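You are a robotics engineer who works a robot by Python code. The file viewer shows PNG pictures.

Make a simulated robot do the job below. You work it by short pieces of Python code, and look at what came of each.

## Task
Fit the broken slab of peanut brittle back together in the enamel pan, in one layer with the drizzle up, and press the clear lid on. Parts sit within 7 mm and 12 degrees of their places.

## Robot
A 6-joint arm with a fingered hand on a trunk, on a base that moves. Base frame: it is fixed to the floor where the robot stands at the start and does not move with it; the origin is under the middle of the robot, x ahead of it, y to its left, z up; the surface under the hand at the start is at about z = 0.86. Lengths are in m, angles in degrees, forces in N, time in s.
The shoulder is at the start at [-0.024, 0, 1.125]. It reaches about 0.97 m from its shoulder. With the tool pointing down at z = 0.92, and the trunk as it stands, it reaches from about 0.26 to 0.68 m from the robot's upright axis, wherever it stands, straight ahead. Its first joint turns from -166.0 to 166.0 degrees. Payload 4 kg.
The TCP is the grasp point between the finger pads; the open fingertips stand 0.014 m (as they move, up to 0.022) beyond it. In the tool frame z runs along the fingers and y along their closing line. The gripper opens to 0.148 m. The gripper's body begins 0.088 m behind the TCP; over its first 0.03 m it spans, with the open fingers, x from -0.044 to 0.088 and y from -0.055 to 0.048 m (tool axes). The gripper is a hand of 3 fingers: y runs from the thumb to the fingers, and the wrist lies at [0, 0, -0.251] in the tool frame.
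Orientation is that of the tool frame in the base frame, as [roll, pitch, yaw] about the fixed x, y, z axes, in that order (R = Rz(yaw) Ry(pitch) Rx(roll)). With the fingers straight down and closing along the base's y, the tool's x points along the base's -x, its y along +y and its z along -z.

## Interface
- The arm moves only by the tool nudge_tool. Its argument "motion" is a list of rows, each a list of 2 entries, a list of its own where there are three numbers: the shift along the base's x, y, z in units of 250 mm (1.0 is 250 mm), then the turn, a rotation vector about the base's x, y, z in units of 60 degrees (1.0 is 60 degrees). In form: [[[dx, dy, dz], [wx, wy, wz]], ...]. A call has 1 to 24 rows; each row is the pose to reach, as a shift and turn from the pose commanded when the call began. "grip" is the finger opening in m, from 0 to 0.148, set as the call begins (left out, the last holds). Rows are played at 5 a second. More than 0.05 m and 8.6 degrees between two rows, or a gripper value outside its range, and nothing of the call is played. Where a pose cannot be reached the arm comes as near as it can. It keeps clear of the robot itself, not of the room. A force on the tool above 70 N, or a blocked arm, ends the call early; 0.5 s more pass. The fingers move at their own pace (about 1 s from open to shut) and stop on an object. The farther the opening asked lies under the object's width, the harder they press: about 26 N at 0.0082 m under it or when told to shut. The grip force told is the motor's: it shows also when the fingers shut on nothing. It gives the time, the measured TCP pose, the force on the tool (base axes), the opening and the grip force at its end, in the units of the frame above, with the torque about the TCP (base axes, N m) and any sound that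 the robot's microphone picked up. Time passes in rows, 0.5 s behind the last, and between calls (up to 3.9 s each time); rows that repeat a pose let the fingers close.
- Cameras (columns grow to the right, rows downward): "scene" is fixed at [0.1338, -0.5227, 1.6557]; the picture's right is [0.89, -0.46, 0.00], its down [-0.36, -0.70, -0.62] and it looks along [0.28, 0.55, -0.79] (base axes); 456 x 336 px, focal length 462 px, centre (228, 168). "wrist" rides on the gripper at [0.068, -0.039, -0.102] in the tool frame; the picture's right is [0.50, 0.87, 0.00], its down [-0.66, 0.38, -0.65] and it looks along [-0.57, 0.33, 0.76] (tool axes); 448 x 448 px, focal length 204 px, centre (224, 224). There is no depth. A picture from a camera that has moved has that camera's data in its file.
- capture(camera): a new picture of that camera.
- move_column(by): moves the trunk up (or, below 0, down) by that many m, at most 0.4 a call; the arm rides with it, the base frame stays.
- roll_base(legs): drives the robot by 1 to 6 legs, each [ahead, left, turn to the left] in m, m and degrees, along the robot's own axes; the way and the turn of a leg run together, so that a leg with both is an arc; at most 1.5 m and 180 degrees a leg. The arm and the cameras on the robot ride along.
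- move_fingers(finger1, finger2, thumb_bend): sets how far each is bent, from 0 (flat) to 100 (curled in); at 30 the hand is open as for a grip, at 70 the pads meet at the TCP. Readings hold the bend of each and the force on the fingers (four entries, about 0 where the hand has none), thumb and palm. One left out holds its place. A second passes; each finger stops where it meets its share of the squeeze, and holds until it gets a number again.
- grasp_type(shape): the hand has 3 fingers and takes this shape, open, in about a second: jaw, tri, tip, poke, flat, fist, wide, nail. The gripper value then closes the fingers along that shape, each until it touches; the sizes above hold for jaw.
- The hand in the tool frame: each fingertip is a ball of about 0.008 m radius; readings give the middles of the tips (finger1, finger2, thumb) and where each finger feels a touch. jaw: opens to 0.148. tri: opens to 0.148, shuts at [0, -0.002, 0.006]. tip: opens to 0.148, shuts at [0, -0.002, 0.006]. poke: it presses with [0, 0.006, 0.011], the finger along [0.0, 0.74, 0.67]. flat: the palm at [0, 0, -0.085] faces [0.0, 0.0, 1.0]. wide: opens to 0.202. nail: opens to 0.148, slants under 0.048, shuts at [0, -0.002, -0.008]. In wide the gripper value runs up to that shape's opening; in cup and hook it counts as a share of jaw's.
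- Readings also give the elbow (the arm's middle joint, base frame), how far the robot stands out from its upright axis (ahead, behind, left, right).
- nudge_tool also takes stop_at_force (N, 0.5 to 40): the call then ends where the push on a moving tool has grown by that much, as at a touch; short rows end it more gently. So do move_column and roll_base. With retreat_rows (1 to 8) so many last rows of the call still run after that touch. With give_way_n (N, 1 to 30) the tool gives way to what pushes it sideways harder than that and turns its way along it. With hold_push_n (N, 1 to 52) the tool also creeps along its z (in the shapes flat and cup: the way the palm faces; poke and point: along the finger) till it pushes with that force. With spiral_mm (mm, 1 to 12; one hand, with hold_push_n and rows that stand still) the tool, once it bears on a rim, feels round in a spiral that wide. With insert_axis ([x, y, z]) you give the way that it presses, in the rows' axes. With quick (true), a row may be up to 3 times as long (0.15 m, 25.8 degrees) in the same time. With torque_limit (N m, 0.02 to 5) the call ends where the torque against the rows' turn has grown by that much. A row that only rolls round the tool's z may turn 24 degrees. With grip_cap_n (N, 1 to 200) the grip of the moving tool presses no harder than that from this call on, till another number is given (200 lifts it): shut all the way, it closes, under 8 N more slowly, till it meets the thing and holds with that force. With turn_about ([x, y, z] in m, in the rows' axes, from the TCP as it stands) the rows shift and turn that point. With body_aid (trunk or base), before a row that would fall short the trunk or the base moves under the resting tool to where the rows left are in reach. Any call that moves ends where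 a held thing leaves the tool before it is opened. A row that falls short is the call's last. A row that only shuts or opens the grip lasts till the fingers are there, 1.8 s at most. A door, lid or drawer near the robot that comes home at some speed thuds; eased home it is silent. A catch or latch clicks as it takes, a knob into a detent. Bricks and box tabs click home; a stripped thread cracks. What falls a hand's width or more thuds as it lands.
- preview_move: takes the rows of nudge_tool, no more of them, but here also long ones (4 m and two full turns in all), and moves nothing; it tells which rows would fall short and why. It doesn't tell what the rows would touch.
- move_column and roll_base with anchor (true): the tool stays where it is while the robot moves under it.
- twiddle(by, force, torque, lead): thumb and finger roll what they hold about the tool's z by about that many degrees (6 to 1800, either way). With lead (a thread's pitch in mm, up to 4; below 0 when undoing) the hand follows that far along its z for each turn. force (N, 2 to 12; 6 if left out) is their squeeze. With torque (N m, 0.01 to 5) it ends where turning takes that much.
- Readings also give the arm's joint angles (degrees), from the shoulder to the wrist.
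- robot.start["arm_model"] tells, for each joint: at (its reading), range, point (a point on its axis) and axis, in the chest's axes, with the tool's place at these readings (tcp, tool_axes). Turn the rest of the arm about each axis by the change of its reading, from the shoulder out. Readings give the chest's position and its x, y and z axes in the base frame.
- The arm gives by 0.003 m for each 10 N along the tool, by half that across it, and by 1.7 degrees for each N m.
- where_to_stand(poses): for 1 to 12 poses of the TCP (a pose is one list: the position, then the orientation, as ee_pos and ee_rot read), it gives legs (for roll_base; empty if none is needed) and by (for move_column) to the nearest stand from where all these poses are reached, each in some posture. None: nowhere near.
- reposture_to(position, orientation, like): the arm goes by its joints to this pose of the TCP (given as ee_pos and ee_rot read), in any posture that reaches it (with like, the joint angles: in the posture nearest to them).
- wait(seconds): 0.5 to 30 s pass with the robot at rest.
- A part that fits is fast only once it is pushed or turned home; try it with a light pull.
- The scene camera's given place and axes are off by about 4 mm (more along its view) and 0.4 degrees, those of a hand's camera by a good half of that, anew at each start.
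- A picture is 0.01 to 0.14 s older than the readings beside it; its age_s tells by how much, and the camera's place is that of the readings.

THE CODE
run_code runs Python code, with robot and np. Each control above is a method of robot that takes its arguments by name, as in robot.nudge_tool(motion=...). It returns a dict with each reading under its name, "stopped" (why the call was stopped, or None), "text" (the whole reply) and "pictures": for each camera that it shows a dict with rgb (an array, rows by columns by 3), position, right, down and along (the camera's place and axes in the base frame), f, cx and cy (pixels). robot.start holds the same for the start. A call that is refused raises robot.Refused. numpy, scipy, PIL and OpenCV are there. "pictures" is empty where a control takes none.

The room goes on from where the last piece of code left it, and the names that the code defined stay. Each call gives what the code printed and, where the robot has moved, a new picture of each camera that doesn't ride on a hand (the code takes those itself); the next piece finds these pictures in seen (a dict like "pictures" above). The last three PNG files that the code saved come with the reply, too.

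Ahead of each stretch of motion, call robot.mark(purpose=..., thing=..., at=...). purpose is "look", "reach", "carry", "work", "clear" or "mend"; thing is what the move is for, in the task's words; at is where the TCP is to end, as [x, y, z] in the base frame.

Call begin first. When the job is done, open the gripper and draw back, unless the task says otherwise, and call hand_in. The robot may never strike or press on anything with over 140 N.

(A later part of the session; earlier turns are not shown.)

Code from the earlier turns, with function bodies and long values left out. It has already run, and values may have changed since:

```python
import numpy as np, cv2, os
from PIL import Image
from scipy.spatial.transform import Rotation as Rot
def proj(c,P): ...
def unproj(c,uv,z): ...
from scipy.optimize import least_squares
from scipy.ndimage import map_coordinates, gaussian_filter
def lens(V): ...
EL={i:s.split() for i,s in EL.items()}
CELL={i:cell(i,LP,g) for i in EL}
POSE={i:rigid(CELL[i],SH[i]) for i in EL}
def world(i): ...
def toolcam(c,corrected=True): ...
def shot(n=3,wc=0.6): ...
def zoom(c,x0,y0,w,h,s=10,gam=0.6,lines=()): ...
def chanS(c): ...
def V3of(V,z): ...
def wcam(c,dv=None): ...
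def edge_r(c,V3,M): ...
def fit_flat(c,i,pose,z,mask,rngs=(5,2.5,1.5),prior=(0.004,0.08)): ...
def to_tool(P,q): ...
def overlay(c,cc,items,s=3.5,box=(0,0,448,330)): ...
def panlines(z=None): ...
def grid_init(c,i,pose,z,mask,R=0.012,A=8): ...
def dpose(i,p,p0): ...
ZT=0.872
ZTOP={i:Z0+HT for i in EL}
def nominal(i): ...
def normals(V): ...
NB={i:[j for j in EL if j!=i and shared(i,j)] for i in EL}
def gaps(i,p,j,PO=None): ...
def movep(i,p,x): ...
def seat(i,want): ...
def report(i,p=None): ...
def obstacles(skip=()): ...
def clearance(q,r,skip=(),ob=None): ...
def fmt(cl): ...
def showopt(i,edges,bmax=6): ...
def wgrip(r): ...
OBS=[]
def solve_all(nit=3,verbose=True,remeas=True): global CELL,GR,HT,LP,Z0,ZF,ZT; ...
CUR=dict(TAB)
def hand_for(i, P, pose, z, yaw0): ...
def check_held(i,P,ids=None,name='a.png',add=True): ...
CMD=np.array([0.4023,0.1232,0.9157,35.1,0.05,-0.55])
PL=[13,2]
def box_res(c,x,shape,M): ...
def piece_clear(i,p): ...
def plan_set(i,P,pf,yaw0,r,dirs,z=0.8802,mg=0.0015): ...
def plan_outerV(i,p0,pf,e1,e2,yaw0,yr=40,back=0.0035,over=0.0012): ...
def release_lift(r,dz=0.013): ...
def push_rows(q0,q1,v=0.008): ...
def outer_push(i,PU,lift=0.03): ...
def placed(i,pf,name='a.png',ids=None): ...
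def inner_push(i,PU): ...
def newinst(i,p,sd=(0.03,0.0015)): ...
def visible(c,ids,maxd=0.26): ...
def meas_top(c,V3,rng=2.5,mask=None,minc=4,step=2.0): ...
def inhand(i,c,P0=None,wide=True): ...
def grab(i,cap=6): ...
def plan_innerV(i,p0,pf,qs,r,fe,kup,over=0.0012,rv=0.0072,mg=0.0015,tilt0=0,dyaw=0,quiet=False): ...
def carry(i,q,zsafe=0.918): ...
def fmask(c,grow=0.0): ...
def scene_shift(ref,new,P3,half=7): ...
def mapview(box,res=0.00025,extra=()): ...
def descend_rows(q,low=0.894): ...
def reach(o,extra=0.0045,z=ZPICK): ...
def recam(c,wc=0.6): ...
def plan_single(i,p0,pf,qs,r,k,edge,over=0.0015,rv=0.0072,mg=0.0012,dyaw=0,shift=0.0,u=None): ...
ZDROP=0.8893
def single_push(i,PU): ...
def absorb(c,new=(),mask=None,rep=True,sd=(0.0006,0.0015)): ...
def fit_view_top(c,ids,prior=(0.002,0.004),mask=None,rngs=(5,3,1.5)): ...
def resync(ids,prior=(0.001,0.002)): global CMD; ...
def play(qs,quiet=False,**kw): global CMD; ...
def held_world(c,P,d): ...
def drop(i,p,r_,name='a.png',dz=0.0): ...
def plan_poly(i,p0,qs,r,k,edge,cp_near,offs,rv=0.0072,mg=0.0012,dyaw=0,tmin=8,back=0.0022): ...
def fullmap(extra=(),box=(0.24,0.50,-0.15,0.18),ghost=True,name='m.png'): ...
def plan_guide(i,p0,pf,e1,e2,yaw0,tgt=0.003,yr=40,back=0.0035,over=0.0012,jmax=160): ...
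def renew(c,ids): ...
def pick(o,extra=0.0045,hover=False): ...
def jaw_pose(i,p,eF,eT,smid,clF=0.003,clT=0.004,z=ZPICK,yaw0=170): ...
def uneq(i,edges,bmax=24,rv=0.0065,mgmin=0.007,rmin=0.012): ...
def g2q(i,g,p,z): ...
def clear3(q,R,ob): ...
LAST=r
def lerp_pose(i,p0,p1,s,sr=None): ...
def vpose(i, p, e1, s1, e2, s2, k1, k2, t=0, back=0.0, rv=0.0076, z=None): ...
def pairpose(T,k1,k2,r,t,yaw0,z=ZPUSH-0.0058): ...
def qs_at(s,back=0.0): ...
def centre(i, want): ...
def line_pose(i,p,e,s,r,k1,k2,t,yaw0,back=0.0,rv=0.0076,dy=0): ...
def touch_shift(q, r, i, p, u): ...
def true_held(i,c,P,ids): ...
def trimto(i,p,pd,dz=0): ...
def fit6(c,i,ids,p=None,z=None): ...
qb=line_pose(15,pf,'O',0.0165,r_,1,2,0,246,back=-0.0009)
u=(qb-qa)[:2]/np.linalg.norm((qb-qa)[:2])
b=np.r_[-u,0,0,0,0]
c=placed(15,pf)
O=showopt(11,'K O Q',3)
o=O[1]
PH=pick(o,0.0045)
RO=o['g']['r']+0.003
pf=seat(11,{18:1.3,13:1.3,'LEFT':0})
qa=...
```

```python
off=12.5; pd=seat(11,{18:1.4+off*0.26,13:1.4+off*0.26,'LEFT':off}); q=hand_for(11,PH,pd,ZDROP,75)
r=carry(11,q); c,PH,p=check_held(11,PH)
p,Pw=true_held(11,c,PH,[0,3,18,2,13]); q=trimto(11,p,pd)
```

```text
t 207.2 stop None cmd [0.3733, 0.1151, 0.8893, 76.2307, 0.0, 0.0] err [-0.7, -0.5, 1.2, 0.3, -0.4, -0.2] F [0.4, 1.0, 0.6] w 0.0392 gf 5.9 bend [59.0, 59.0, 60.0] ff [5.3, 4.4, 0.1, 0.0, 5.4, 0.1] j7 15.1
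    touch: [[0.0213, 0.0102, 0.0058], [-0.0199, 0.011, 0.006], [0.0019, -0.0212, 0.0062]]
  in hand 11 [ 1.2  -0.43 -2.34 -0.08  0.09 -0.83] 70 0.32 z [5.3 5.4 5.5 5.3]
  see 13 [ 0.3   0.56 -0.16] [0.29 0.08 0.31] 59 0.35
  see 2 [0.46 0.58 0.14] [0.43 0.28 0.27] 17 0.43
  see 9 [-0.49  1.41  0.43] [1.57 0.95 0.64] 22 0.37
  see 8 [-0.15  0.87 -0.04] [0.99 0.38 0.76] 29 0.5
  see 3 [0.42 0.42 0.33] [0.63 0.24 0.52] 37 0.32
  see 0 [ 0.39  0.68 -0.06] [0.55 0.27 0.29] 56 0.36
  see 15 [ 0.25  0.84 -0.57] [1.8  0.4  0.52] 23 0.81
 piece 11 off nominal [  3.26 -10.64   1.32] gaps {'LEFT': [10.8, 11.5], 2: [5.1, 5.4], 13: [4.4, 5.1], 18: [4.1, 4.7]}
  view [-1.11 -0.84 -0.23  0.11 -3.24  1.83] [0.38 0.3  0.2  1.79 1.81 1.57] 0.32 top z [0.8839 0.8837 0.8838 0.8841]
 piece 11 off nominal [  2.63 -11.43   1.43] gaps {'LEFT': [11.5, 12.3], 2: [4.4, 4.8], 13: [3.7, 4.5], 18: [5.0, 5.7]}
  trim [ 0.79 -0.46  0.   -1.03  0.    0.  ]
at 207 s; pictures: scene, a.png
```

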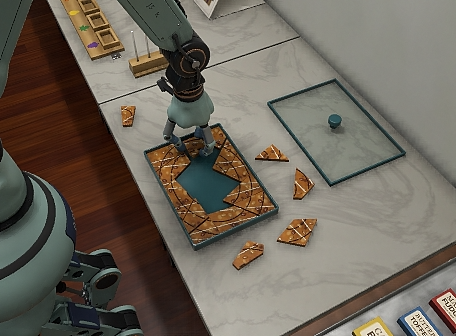

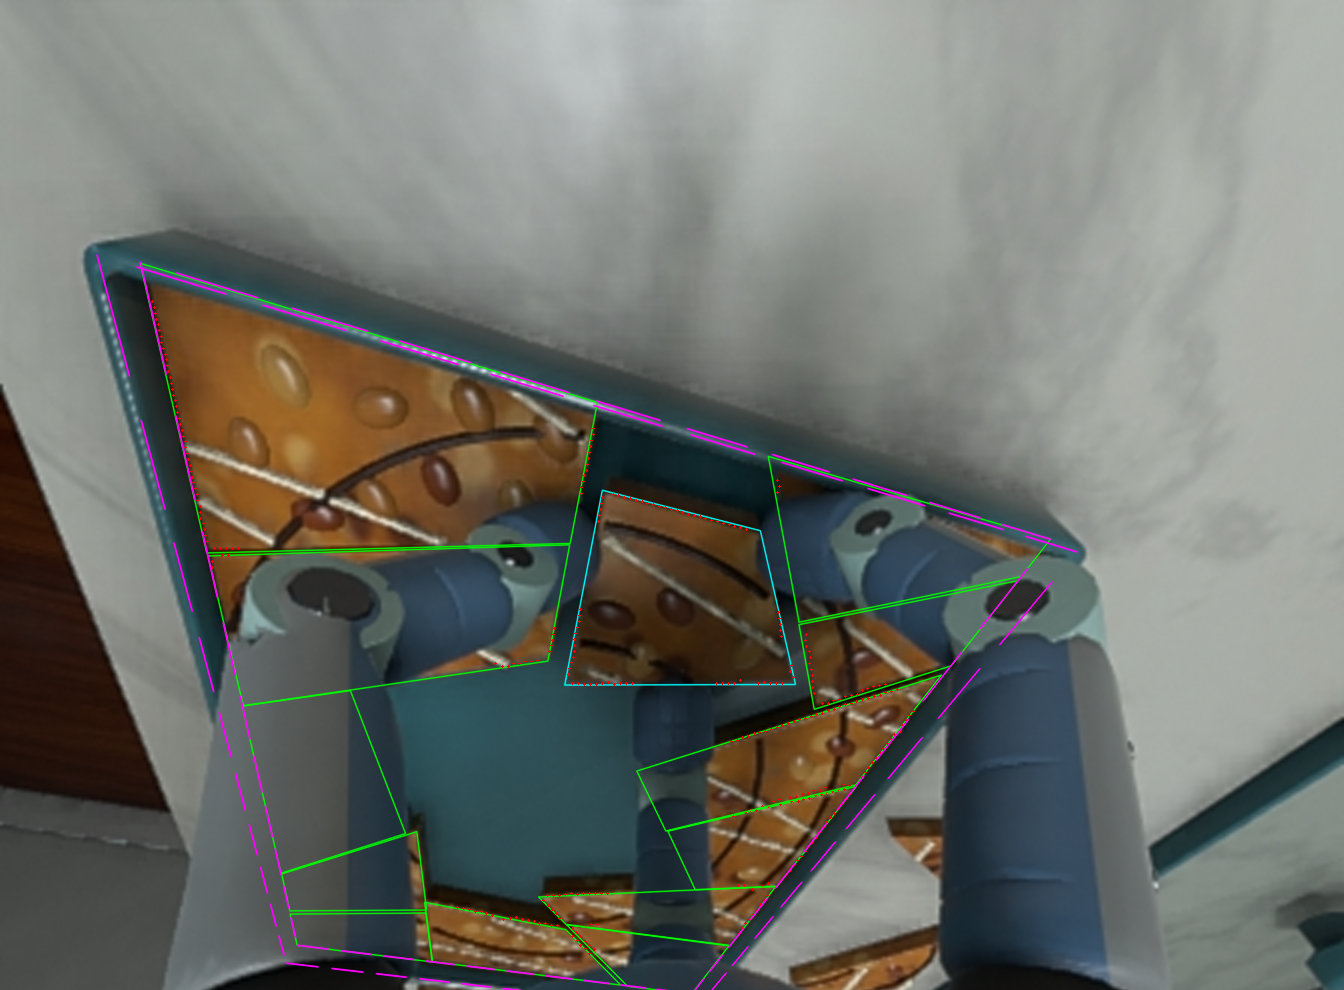

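```python
def soft_drop(i,q,pd,r_,ids,cap=2.0,name='a.png'):
    r=play([q],grip_cap_n=cap)
    r=play([CMD.copy()],grip=wgrip(r_))
    if i not in PL: PL.append(i)
    ZTOP[i]=ZT; CUR[i]=None; c=shot(3); m=fmask(c,-0.0005); d,sd,med=fit_view_top(c,ids,(0.0012,0.002),mask=m,rngs=(3,2,1.5)); cc=wcam(c,d)
    p1=grid_init(cc,i,pd,ZT,m,R=0.006,A=6); p1,inf=fit_flat(cc,i,p1,ZT,m,rngs=(3,2,1.5)); POSE[i]=p1
    print('  landed',dpose(i,p1,pd),inf['sd'],inf['n'],inf['med']); report(i)
    Image.fromarray(overlay(c,cc,[(V3of(world(j),ZT),(0,255,0),inf['M'] if j==i else None) for j in PL]+panlines(),3)).save(name); return c
c=soft_drop(11,q,pd,RO,[0,3,18,2,13])
ob=obstacles([11]); pp=POSE[11]
for s in (0.018,0.021,0.024):
    qa=line_pose(11,pp,'Q',s,0.011,2,0,0,75,back=0.004); qb=line_pose(11,pf,'Q',s,0.011,2,0,0,75,back=-0.001); print(s,round(qa[3]),fmt(clearance(qa,0.011)),fmt(clearance(qb,0.011,ob=ob)))
```

```text
t 207.9 stop None cmd [0.3741, 0.1147, 0.8893, 75.2042, 0.0, 0.0] err [-0.9, -0.7, 0.8, 0.3, -0.1, -0.3] F [0.5, 0.1, 0.2] w 0.041 gf 3.0 bend [59.0, 59.0, 59.0] ff [3.4, 2.3, 0.0, 0.0, 3.3, 0.0] j7 16.0
    touch: [[0.0208, 0.0104, 0.0061], [-0.0204, 0.0109, 0.0058], [0.0024, -0.0211, 0.0059]]
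t 208.9 stop None cmd [0.3741, 0.1147, 0.8893, 75.2042, 0.0, 0.0] err [-0.9, -0.7, 0.9, 0.3, -0.1, -0.3] F [0.8, 0.9, -0.7] w 0.0455 gf 0.0 bend [57.0, 57.0, 58.0] ff [0.1, 0.0, 0.0, 0.0, 0.0, 0.0] j7 16.0
  landed [-1.43  1.4  -0.05] [0.36 0.15 0.1 ] 86 0.64
 piece 11 off nominal [  1.98 -10.49   0.35] gaps {'LEFT': [10.8, 11.0], 2: [3.7, 3.7], 13: [3.5, 3.7], 18: [5.6, 5.5]}
0.018 76 [(2.8, 11), (5.5, 0), (3.3, 11)] [(13.1, 18), (14.6, 0), (2.4, 2)]
0.021 76 [(2.8, 11), (4.6, 0), (3.3, 11)] [(11.3, 18), (13.7, 0), (4.7, 2)]
0.024 76 [(2.8, 11), (3.8, 0), (3.3, 11)] [(9.6, 18), (12.9, 0), (6.9, 2)]
at 209 s; pictures: scene, a.png
```

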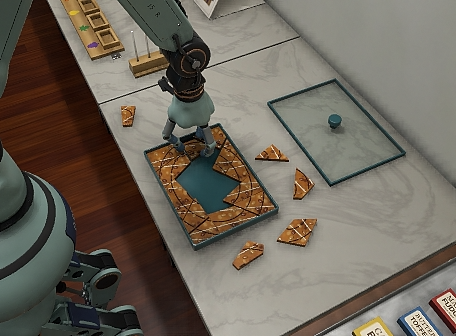

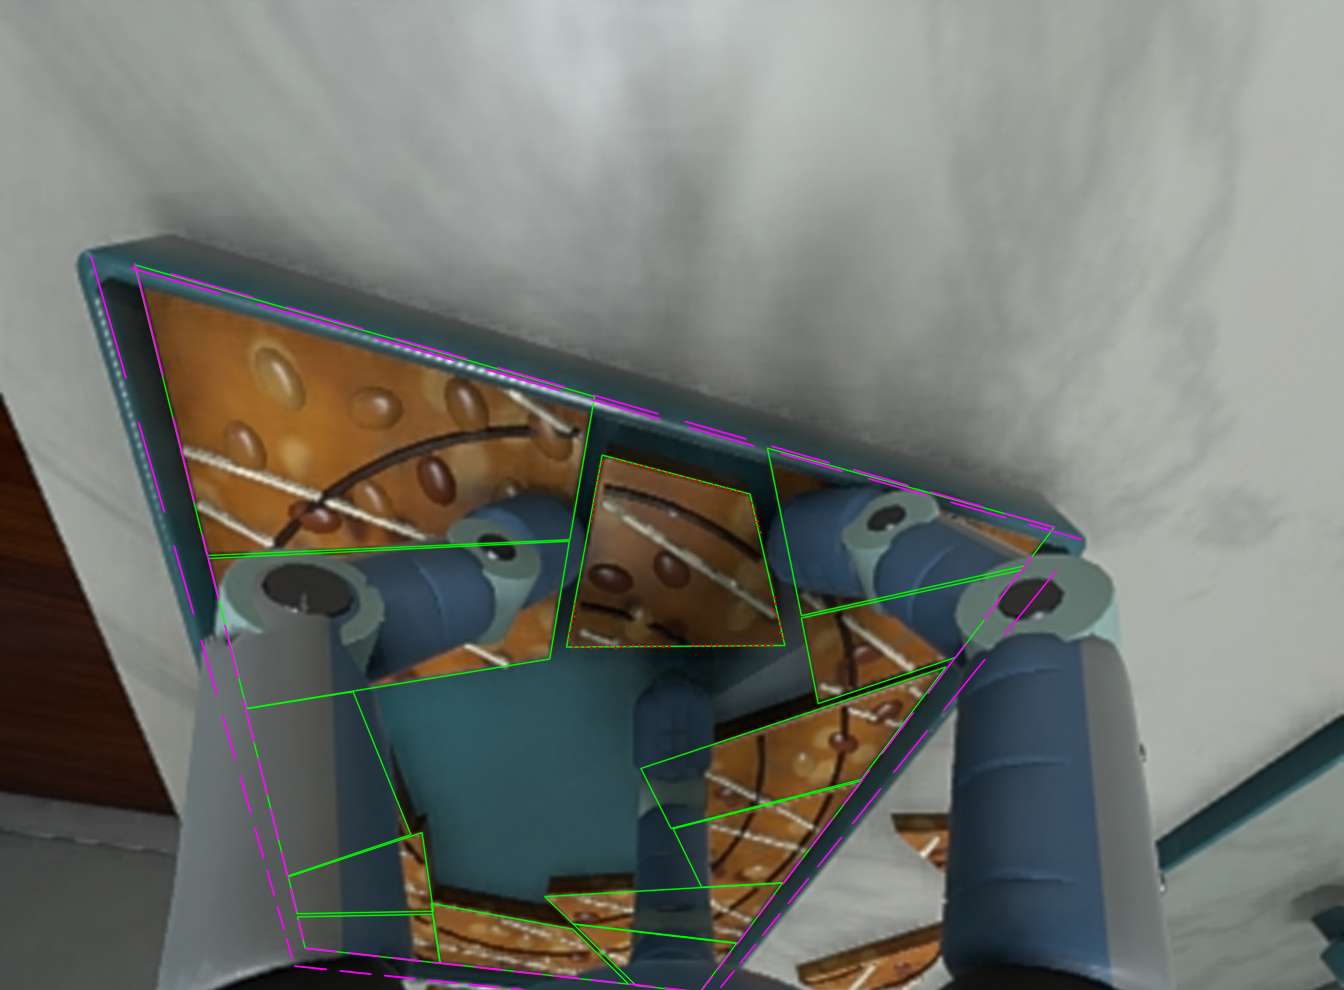

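```python
def line_push(i,qa,qb,r_,lift=0.03):
    robot.mark(purpose='work',thing='brittle piece %d'%i,at=[float(x) for x in qb[:3]])
    top=qa.copy(); top[2]=0.8925; u=(qb-qa)[:2]/np.linalg.norm((qb-qa)[:2]); b=np.r_[-u,0,0,0,0]
    n=max(4,int(np.ceil(np.linalg.norm((top-CMD)[3:])/7.5))); first=CMD.copy(); first[2]=top[2]
    rows=[first+(top-first)*s for s in np.linspace(0,1,n+1)[1:]**1.0]+[qa+[0,0,0.004,0,0,0],qa]+push_rows(qa,qb)+[qb,qb+b*0.003+[0,0,0.001,0,0,0],qb+b*0.005+[0,0,0.010,0,0,0],qb+b*0.005+[0,0,lift,0,0,0]]
    return play(rows,grip=wgrip(r_),grip_cap_n=200)
pf=seat(11,{18:1.6,13:1.0,'LEFT':0})
qa=line_pose(11,pp,'Q',0.024,0.011,2,0,0,75,back=0.004); qb=line_pose(11,pf,'Q',0.024,0.011,2,0,0,75,back=-0.001)
r=line_push(11,qa,qb,0.011)
c=placed(11,pf); report(11); O=showopt(10,'O Q R',4)
```

```text
t 212.4 stop None cmd [0.3773, 0.0887, 0.9114, 75.8827, 0.0, 0.0] err [-0.6, -0.4, 0.8, 0.1, -0.1, -0.4] F [0.5, 0.3, -0.1] w 0.0073 gf 0.2 bend [69.0, 69.0, 68.0] ff [0.1, 0.1, 0.0, 0.0, 0.0, 0.0] j7 10.6
  see 2 [ 0.12 -0.58 -0.25] [0.16 0.12 0.09] 105 0.5 *
  see 3 [ 0.84 -0.69  0.07] [0.83 0.23 0.53] 28 0.34 
  see 8 [ 0.57 -0.42  0.15] [0.69 0.31 0.57] 30 0.41 
  see 9 [ 0.74 -1.16 -0.11] [1.09 0.73 0.56] 48 0.9 
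  see 11 [ 0.84 -0.78  0.36] [0.27 0.08 0.22] 101 0.85 *
  see 13 [-0.04 -0.62 -0.09] [0.13 0.06 0.07] 135 0.34 *
  see 15 [ 0.54  0.53 -0.64] [0.49 0.17 0.15] 64 0.39 *
  see 18 [ 0.22 -0.09 -0.67] [0.44 0.16 0.16] 50 0.34 *
 piece 11 off nominal [ 0.22 -0.29  0.63] gaps {'LEFT': [0.5, 0.9], 2: [2.1, 2.3], 13: [1.8, 2.1], 18: [1.4, 1.5]}
0 ['O', 'R', 'Q'] b26 r24.2 mg8 com-1 yaw 50->36 pick [(16.8, 7), (53.0, 7), (16.3, 'RIGHT')] place [(2.5, 15), (9.1, 0), (2.5, 11)]
1 ['Q', 'O', 'R'] b26 r24.2 mg8 com-1 yaw 170->156 pick [(11.5, 'RIGHT'), (16.8, 7), (53.0, 7)] place [(2.5, 11), (2.5, 15), (9.1, 0)]
2 ['O', 'R', 'Q'] b24 r24.1 mg10 com0 yaw 53->39 pick [(19.1, 7), (52.4, 7), (17.6, 'RIGHT')] place [(2.5, 15), (8.7, 0), (2.5, 11)]
3 ['Q', 'O', 'R'] b24 r24.1 mg10 com0 yaw 173->159 pick [(13.2, 'RIGHT'), (19.1, 7), (52.4, 7)] place [(2.5, 11), (2.5, 15), (8.7, 0)]
4 ['O', 'R', 'Q'] b27 r24.1 mg12 com1 yaw 56->42 pick [(19.6, 'RIGHT'), (51.8, 7), (19.1, 'RIGHT')] place [(2.5, 15), (8.4, 0), (2.5, 11)]
5 ['Q', 'O', 'R'] b27 r24.1 mg12 com1 yaw 176->162 pick [(14.9, 'RIGHT'), (19.6, 'RIGHT'), (51.8, 7)] place [(2.5, 11), (2.5, 15), (8.4, 0)]
at 212 s; pictures: scene, a.png
```

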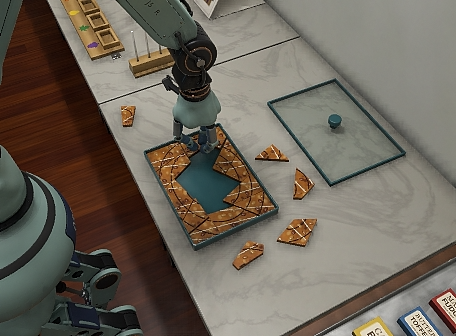

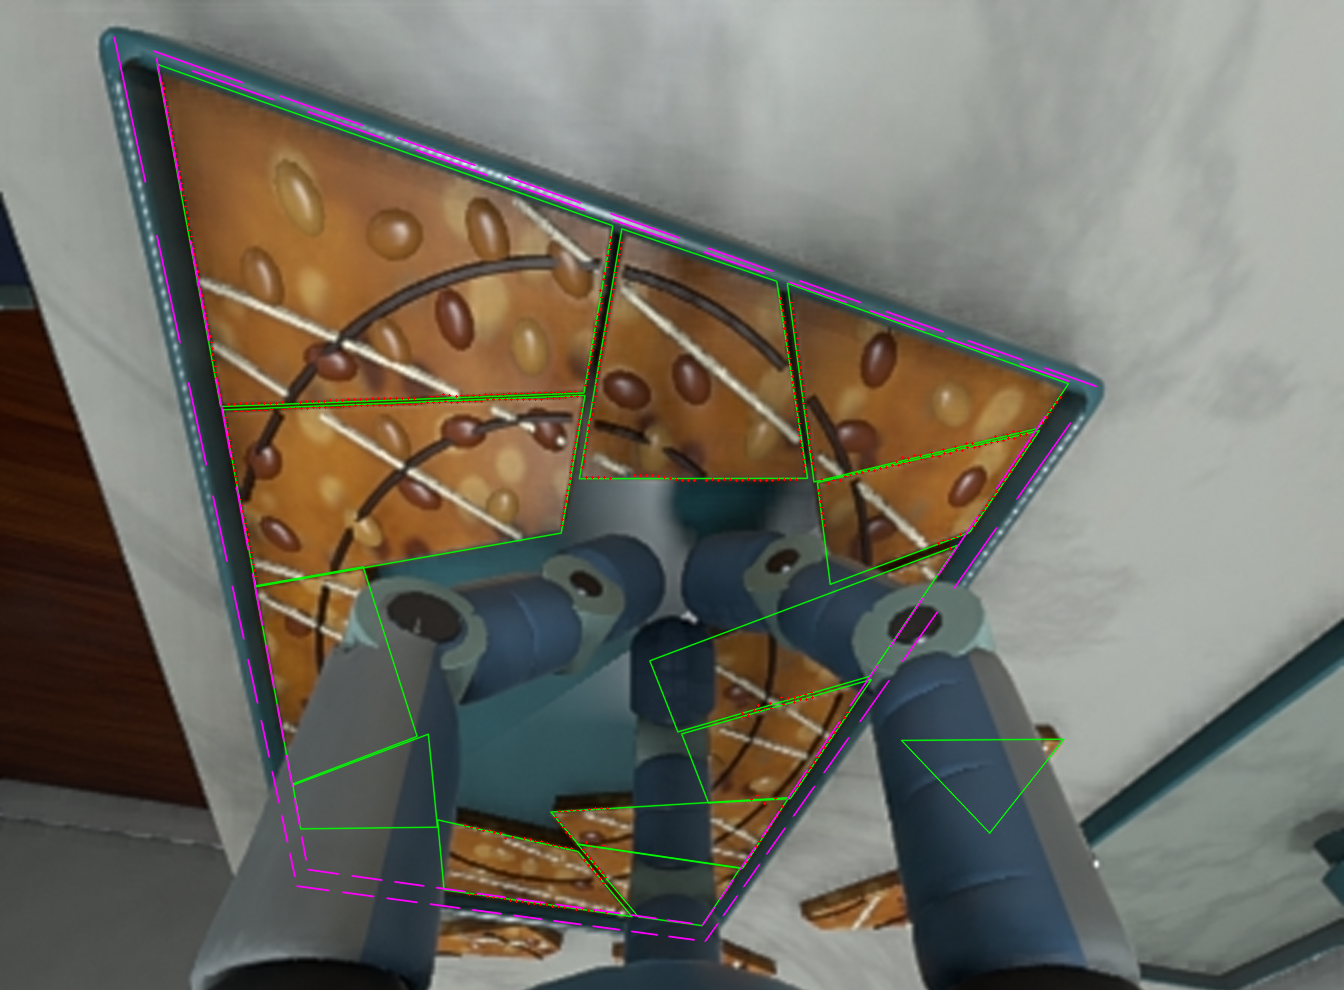

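```python
absorb(c,new=[11,15,18])
from scipy.optimize import minimize
def allgaps(i,p): return np.concatenate([gaps(i,p,j) for j in NB[i] if j in PL])
def roomy(i,wt=None,p0=None):
    # pose with the greatest least gap to the placed neighbours
    p0=p0 or nominal(i); js=[j for j in NB[i] if j in PL]; wt=wt or {}
    f=lambda x:np.concatenate([gaps(i,movep(i,p0,x[:3]*[1e-3,1e-3,0.02]),j)*1e3-wt.get(j,0) for j in js])-x[3]
    r_=minimize(lambda x:-x[3]+0.01*(x[0]**2+x[1]**2)+0.3*x[2]**2,np.zeros(4),constraints=[dict(type='ineq',fun=f)],method='SLSQP')
    p=movep(i,p0,r_.x[:3]*[1e-3,1e-3,0.02]); report(i,p); return p
for i in (10,5,7): roomy(i)
fullmap()
```

```text
slab 262.0 181.0 g 0.40+-0.05 z0 0.8603 h 6.70 zf 0.8648 bt [-0.39  0.16] dM [-0.5  1.1 -3.  -3.6  2.  -4.2] med 0.41 maxshape 0.22
  view [-0.4  0.4 -0.9 -1.3 -0.2  0.6]
 piece 2 off nominal [-0.83  0.41  0.28] gaps {'BOT': [0.0, 0.3], 1: [0.0, 0.2], 11: [1.7, 1.7], 13: [0.4, 0.8]}
 piece 3 off nominal [ 1.04 -1.98 -0.07] gaps {'TOP': [-0.1, -0.2], 0: [0.8, 0.4], 8: [0.2, -0.2]}
 piece 8 off nominal [ 0.85 -1.47  0.53] gaps {'TOP': [-0.1, 0.4], 3: [-0.2, 0.2], 6: [0.1, 0.5]}
 piece 11 off nominal [-0.13  0.1   0.28] gaps {'LEFT': [0.3, 0.4], 2: [1.7, 1.7], 13: [1.5, 1.6], 18: [1.4, 1.5]}
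 piece 13 off nominal [-0.94  0.17 -0.01] gaps {'LEFT': [0.2, 0.2], 'BOT': [-0.0, -0.0], 2: [0.8, 0.4], 11: [1.6, 1.5]}
 piece 15 off nominal [ 0.71  1.14 -0.2 ] gaps {'TOP': [0.2, 0.1], 0: [3.4, 3.1], 18: [0.6, 0.4]}
 piece 18 off nominal [0.4  0.55 0.04] gaps {'TOP': [0.5, 0.5], 'LEFT': [-0.2, -0.1], 11: [1.5, 1.4], 15: [0.4, 0.6]}
 piece 10 off nominal [ 0.41 -1.03  0.24] gaps {0: [2.0, 2.0], 2: [2.0, 2.0], 11: [2.1, 2.0], 15: [2.0, 2.3]}
 piece 5 off nominal [-0.38 -0.35 -0.19] gaps {6: [1.2, 1.2], 8: [1.2, 0.9], 9: [0.9, 0.9], 16: [0.9, 0.9]}
 piece 7 off nominal [-0.78  0.5  -0.25] gaps {1: [0.9, 0.6], 2: [1.1, 0.6], 16: [0.6, 0.6]}
at 212 s; pictures: m.png
```

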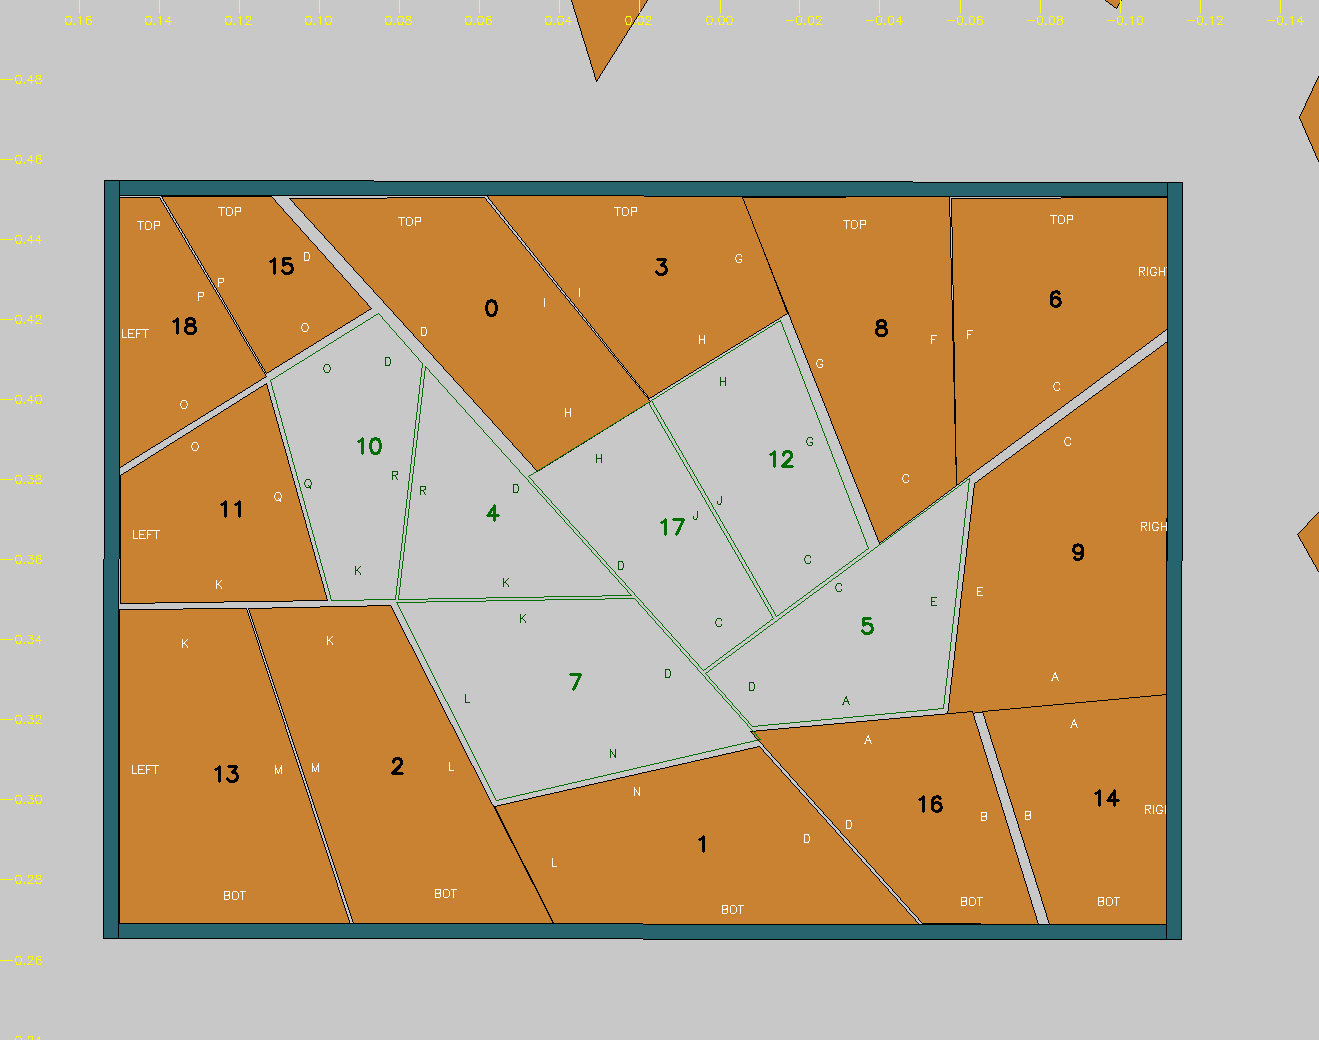

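```python
def fit_held2(c,i,P0,z0=0.0075,sz=0.0005,rngs=(3,2,1.5),ptilt=0.008):
    # as fit_held, but the height is held near z0 and the outline may be drawn in or out a little
    tc={**toolcam(c),'S':chanS(c)}; mask=fmask(c,-0.0008); P0=P0.copy(); P0[:,2]=z0; ce=P0.mean(0); x=np.zeros(7)
    v3=lambda x:Rot.from_rotvec(x[3:6]*0.02).apply(P0-ce)+ce+x[:3]*1e-3
    pr=np.array([0.25,0.25,1e-3/sz*2,0.02/ptilt*2,0.02/ptilt*2,0.2,1/0.6])*2
    for rg in rngs:
        M=meas_top(tc,v3(x),rg,mask); r=least_squares(lambda x:np.r_[edge_r(tc,v3(x),M)-x[6],x*pr],x,loss='cauchy' if rg<4 else 'soft_l1'); x=r.x
    print('  held2',x[:3].round(2),np.degrees(x[3:6]*0.02).round(1),'bias %.2f'%x[6],len(M),'med %.2f'%np.median(np.abs(r.fun))); return v3(x),M
def touchcheck(i,P):
    import re
    T=LAST.get('touch') or LAST.get('touches'); tips=np.array(LAST['fingertips'])[:,:2]; V=P[::-1,:2]; N=normals(V)
    print('  tip distances',[round(float(((t-V)*N).sum(1).max())*1e3,1) for t in tips])
print([k for k in LAST.keys()])
O=showopt(10,'O Q R',1); o=[x for x in O if x['fe']==['O','R','Q']][0]
PH=pick(o,0.0045); RO=o['g']['r']+0.003
if PH is not None:
    pd=roomy(10); q=hand_for(10,PH,pd,ZDROP,o['qs'][3]); print(fmt(clearance(q,RO,skip=[10]))); touchcheck(10,PH)
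```

```text
['stopped', 'text', 'time', 'ee_pos', 'ee_rot', 'force', 'moment', 'width', 'grasp_force', 'shape', 'bend', 'finger forces', 'fingertips', 'joint angles', 'elbow', "joints allow a turn about the tool's z of", 'trunk travel left (down, up)', 'robot x, y, heading', 'stands out', 'chest position', 'chest axes', 'pictures']
0 ['O', 'R', 'Q'] b24 r24.1 mg10 com0 yaw 53->39 pick [(19.2, 7), (52.4, 7), (17.6, 'RIGHT')] place [(2.5, 15), (8.7, 0), (2.5, 11)]
1 ['Q', 'O', 'R'] b24 r24.1 mg10 com0 yaw 173->159 pick [(13.2, 'RIGHT'), (19.2, 7), (52.4, 7)] place [(2.5, 11), (2.5, 15), (8.7, 0)]
t 214.7 stop None cmd [0.3634, -0.1648, 0.8756, 53.439, 0.0, 0.0] err [-0.4, -0.7, 1.6, 0.4, -0.2, 0.2] F [0.3, -0.1, -0.1] w 0.0405 gf 0.1 bend [59.0, 59.0, 59.0] ff [0.0, 0.0, 0.0, 0.0, 0.0, 0.1] j7 -5.4
  see 7 [ 0.92 -0.74  0.05] [0.52 0.19 0.12] 69 0.56 *
  see 10 [ 0.06 -0.13 -1.89] [0.56 0.2  0.14] 63 0.92 *
t 215.7 stop None cmd [0.3634, -0.1648, 0.8756, 53.439, 0.0, 0.0] err [0.1, -1.0, 0.4, 0.4, -0.2, 0.2] F [0.2, 0.2, -0.2] w 0.0335 gf 5.6 bend [61.0, 61.0, 61.0] ff [4.5, 5.6, 0.0, 0.1, 4.8, 0.0] j7 -5.4
    touch: [[0.0162, 0.011, 0.0053], [-0.0172, 0.0078, 0.0055], [-0.0017, -0.0196, 0.0057]]
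[[0.0211, 0.0124, 0.0051], [-0.0212, 0.0121, 0.0065], [-0.0001, -0.0238, 0.0063]]
  in hand 10 [ 0.33 -0.1   0.05 -2.12  0.93 -0.57] 49 0.41 z [7.8 9.5 9.2 7.  6.7]
  in hand 10 [ 0.34 -0.08  0.05 -2.08  0.92 -0.64] 50 0.41 z [7.8 9.5 9.2 7.  6.7]
 piece 10 off nominal [ 0.41 -1.03  0.24] gaps {0: [2.0, 2.0], 2: [2.0, 2.0], 11: [2.1, 2.0], 15: [2.0, 2.3]}
[(2.8, 15), (7.9, 0), (2.8, 11)]
  tip distances [5.6, 6.1, 5.6]
at 216 s; pictures: scene, a.png, b.png
```

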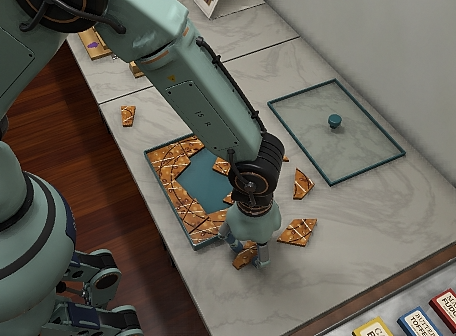

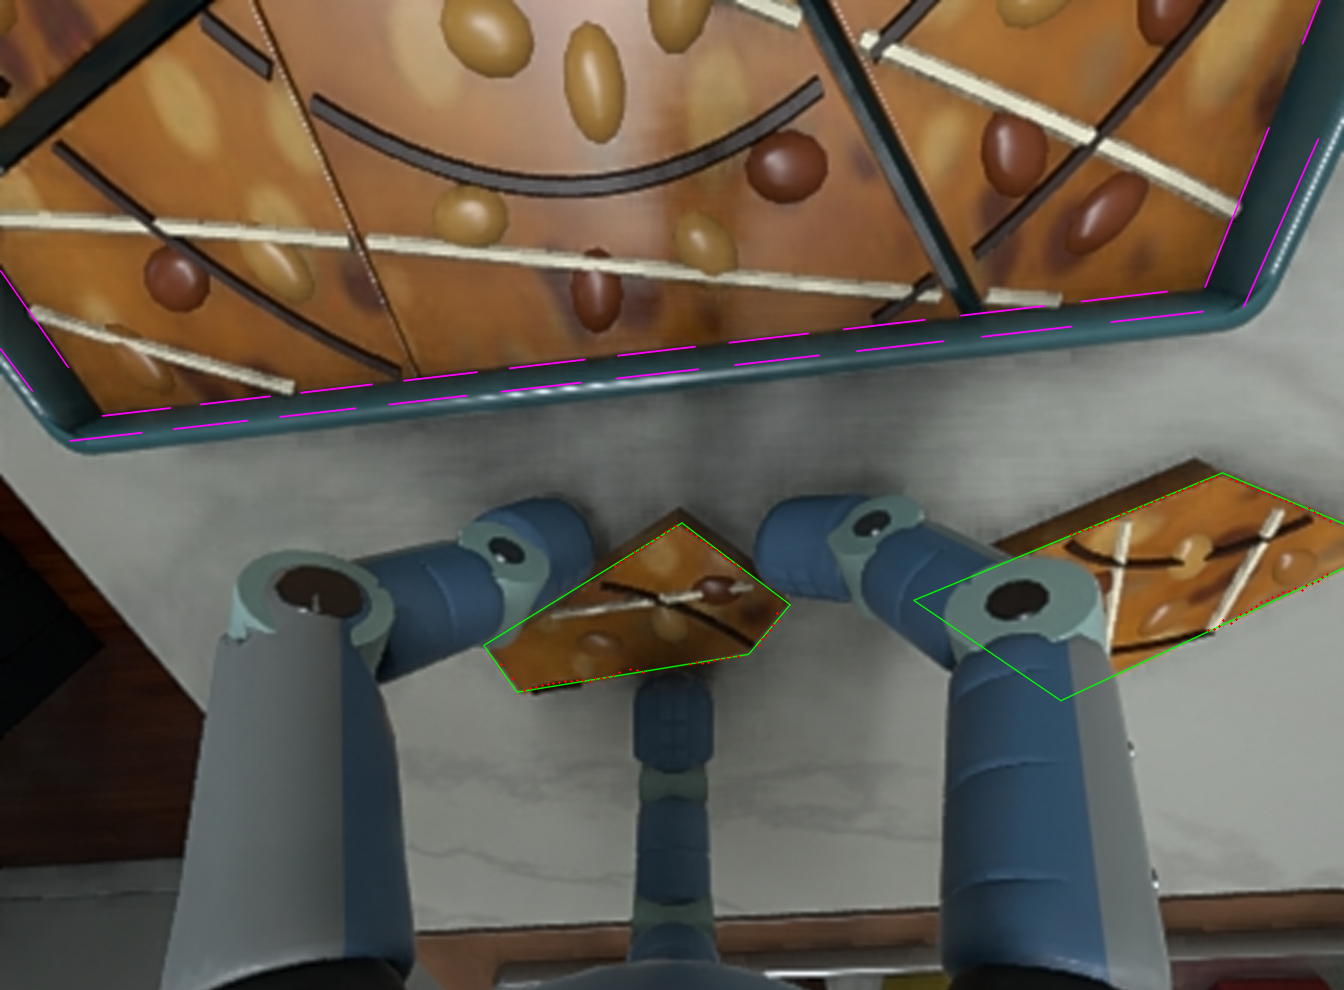

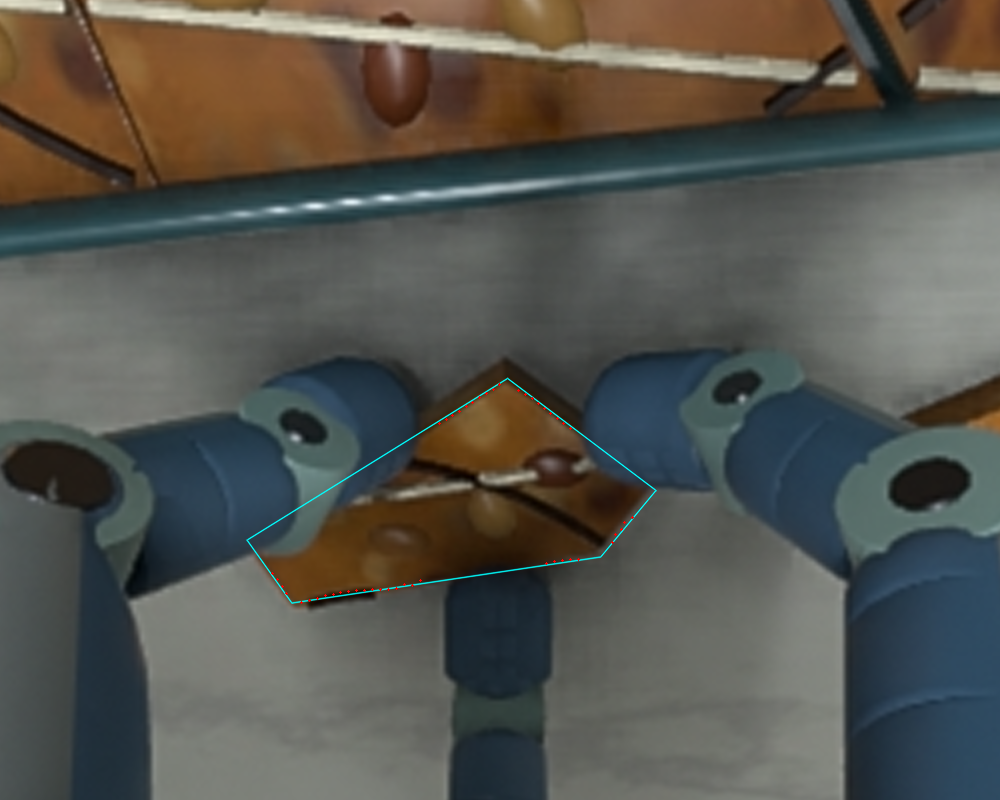

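```python
print(EL[10],lens(CELL[10]))
```

```text
['Q', 'K', 'R', 'D', 'O'] [0.05684893 0.01615835 0.05937336 0.01663325 0.03183924]
at 216 s; pictures: none, as the robot has not moved
```

```python
_meas_top=meas_top; EXC={10:[('R',0.0,0.42)]}
def meas_top(c,V3,rng=2.5,mask=None,minc=4,step=2.0):
    M=_meas_top(c,V3,rng,mask,minc,step)
    if not len(M): return M
    L=np.linalg.norm(np.roll(V3,-1,0)-V3,axis=1)
    for i,ex in EXC.items():
        if len(L)==len(CELL[i]) and np.abs(L-lens(CELL[i])).max()<0.002:
            for e,f0,f1 in ex:
                k=EL[i].index(e); a,b=V3[k],V3[(k+1)%len(L)]; A,B=proj(c,np.array([a+(b-a)*f0,a+(b-a)*f1])); s=(M[:,2:4]-A)@(B-A)/((B-A)@(B-A))
                M=M[~((M[:,0]==k)&(s>-0.02)&(s<1.02))]
    return M
solve_all(3)
cG=shot(3); PH,M=fit_held2(cG,10,to_tool(V3of(world(10),ZTOP[10]),CMD),z0=0.0082,rngs=(4,3,2,1.5)); touchcheck(10,PH)
Image.fromarray(overlay(cG,toolcam(cG),[(PH,(0,255,255),M)],4,(100,80,350,280))).save('b.png')
pd=roomy(10); q=hand_for(10,PH,pd,ZDROP,o['qs'][3])
r=carry(10,q); c=shot(4); PH,M=fit_held2(c,10,PH,z0=0.008); touchcheck(10,PH)
p,Pw=true_held(10,c,PH,[0,3,18,2,13,11,15]); q=trimto(10,p,pd)
Image.fromarray(overlay(c,wcam(c),[(V3of(world(j),ZT),(0,255,0),None) for j in PL]+[(c['tR'].apply(PH)+c['tp'],(0,255,255),M)],3)).save('a.png')
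```

```text
slab 261.9 181.0 g 0.40+-0.05 z0 0.8603 h 6.70 zf 0.8648 bt [-0.38  0.16] dM [-0.5  1.1 -3.  -3.6  1.9 -4.1] med 0.41 maxshape 0.15
  held2 [0.   0.5  0.01] [-2.3  0.   0.1] bias -0.07 35 med 0.23
  tip distances [5.5, 5.6, 6.2]
 piece 10 off nominal [ 0.39 -1.06  0.28] gaps {0: [2.0, 2.0], 2: [2.0, 2.0], 11: [2.0, 2.0], 15: [2.1, 2.3]}
t 218.5 stop None cmd [0.3969, 0.093, 0.8893, 39.19, 0.0, 0.0] err [-0.3, 0.8, -0.2, 0.0, -0.3, -0.1] F [-0.4, 0.6, 0.0] w 0.0332 gf 6.2 bend [62.0, 61.0, 61.0] ff [4.0, 5.5, 0.0, 0.0, 4.7, 0.1] j7 48.6
    touch: [[0.015, 0.0112, 0.0049], [-0.0167, 0.0075, 0.0067], [-0.0013, -0.0191, 0.0057]]
  held2 [-0.24 -0.47  0.02] [-2.   0.   1.9] bias -0.30 32 med 0.28
  tip distances [6.2, 6.5, 5.8]
  view [-0.15  0.39 -0.38 -2.69 -0.22  0.68] [0.28 0.26 0.25 2.1  1.91 1.23] 0.63 top z [0.8806 0.8798 0.8803 0.8819 0.8819]
 piece 10 off nominal [-0.1  -0.73 -1.61] gaps {0: [2.4, 1.9], 2: [1.8, 1.2], 11: [2.3, 0.5], 15: [3.1, 2.3]}
  trim [0.42 0.01 0.   1.89 0.   0.  ]
at 219 s; pictures: scene, b.png, a.png
```

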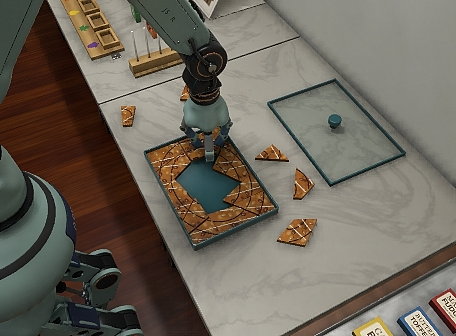

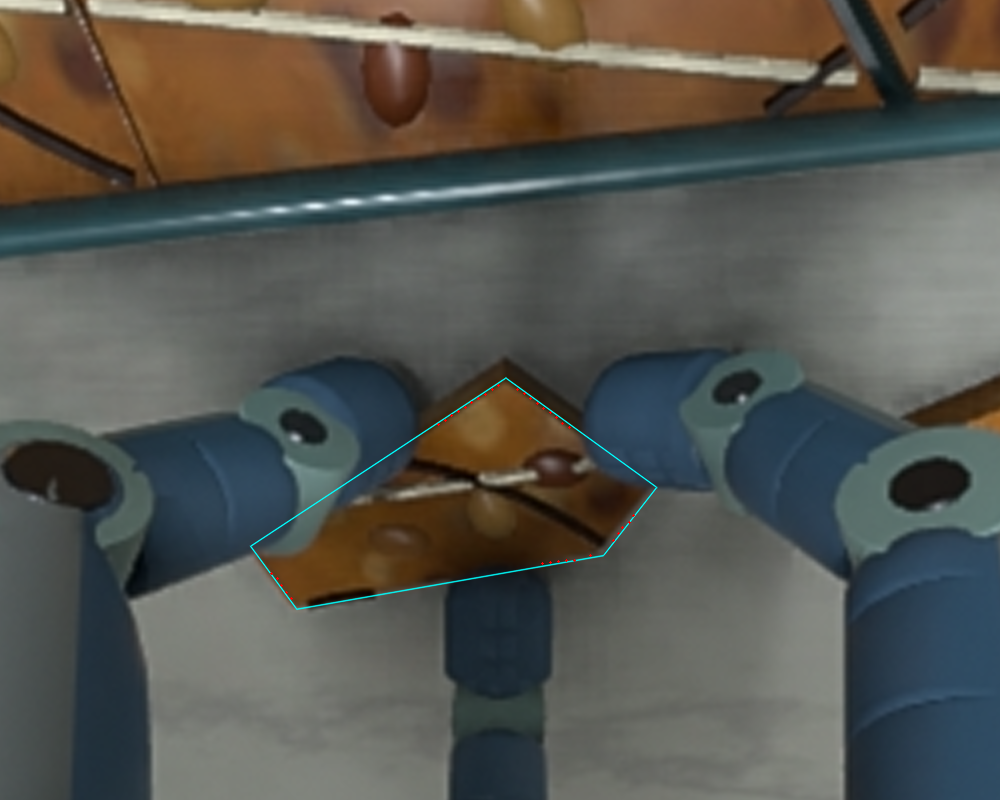

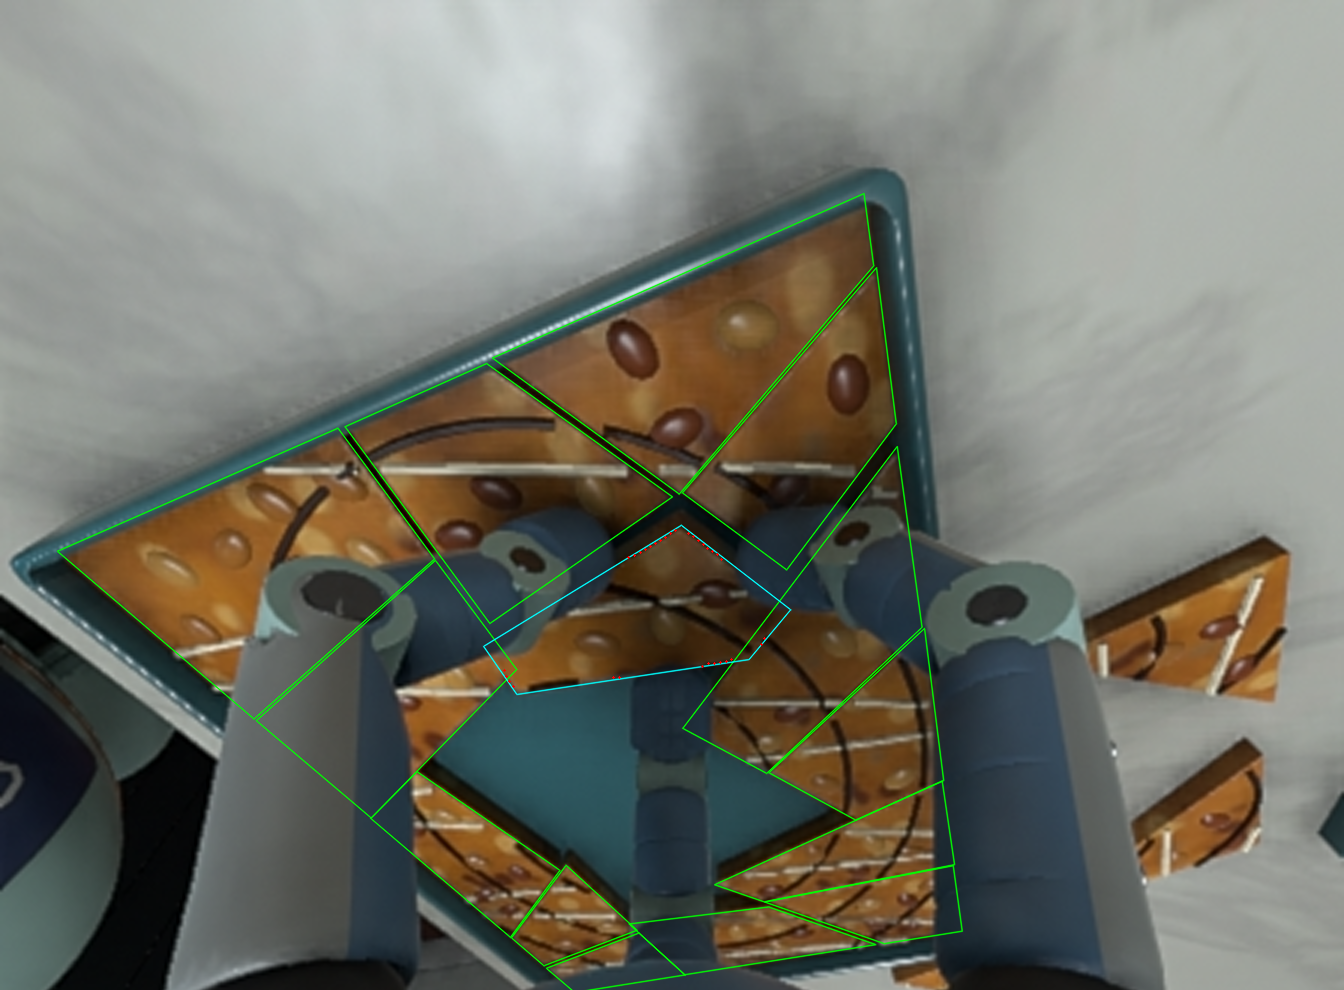

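```python
def tex(c):
    g=np.log(c['rgb'].astype(np.float32).mean(2)+6); return gaussian_filter(g,0.6)-gaussian_filter(g,3.0)
def held_shift(c0,c1,P,name=None):
    tc=toolcam(c0); m=np.zeros(c0['rgb'].shape[:2],np.uint8); cv2.fillPoly(m,[np.round(proj(tc,P)-0.5).astype(np.int32)],1); m=cv2.erode(m,np.ones((5,5),np.uint8))
    m[(fmask(c0,0.0005)>0)|(fmask(c1,0.0005)>0)]=0; yy,xx=np.nonzero(m); A=tex(c0)[yy,xx]; B=tex(c1); ce=P.mean(0); z=ce[2]
    X=np.array([unproj(tc,np.array([x+.5,y+.5]),z) for x,y in zip(xx,yy)])
    mv=lambda X,x:(X-ce)@Rot.from_euler('z',x[2]*0.02).as_matrix().T+ce+[x[0]*1e-3,x[1]*1e-3,0]
    def f(x):
        uv=proj(tc,mv(X,x))-0.5; return map_coordinates(B,[uv[:,1],uv[:,0]],order=3,prefilter=True)*x[3]-A
    r=least_squares(f,[0.01,0.01,0.01,1],loss='soft_l1',f_scale=0.03); print('  moved in hand',r.x[:2].round(2),round(np.degrees(r.x[2]*0.02),2),'n',len(A),'corr %.2f'%np.corrcoef(r.fun+A,A)[0,1]); return mv(P,r.x)
PG,M=fit_held2(cG,10,to_tool(V3of(world(10),ZTOP[10]),cG['cmd']),z0=0.0082,rngs=(4,3,2,1.5),ptilt=0.003); touchcheck(10,PG)
PH=held_shift(cG,c,PG); touchcheck(10,PH)
p,Pw=true_held(10,c,PH,[0,3,18,2,13,11,15]); q=trimto(10,p,pd)
Image.fromarray(np.hstack([zoom(cG,150,160,130,85,s=6),zoom(c,150,160,130,85,s=6,lines=[(proj(toolcam(c),PH),(0,255,255))])])).save('b.png')
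```

```text
held2 [-0.24  0.68  0.  ] [-0.   0.  -0.3] bias 1.18 34 med 0.37
  tip distances [5.7, 6.2, 6.4]
  moved in hand [-0.25 -0.28] 1.81 n 1808 corr 0.94
  tip distances [6.3, 6.1, 6.3]
  view [-0.15  0.39 -0.38 -2.65 -0.22  0.7 ] [0.28 0.26 0.25 2.09 1.91 1.2 ] 0.64 top z [0.8806 0.8806 0.8807 0.8808 0.8808]
 piece 10 off nominal [-0.08 -1.19 -1.14] gaps {0: [2.1, 1.7], 2: [1.7, 1.3], 11: [2.6, 1.2], 15: [3.1, 2.6]}
  trim [0.4  0.38 0.   1.42 0.   0.  ]
at 219 s; pictures: b.png
```

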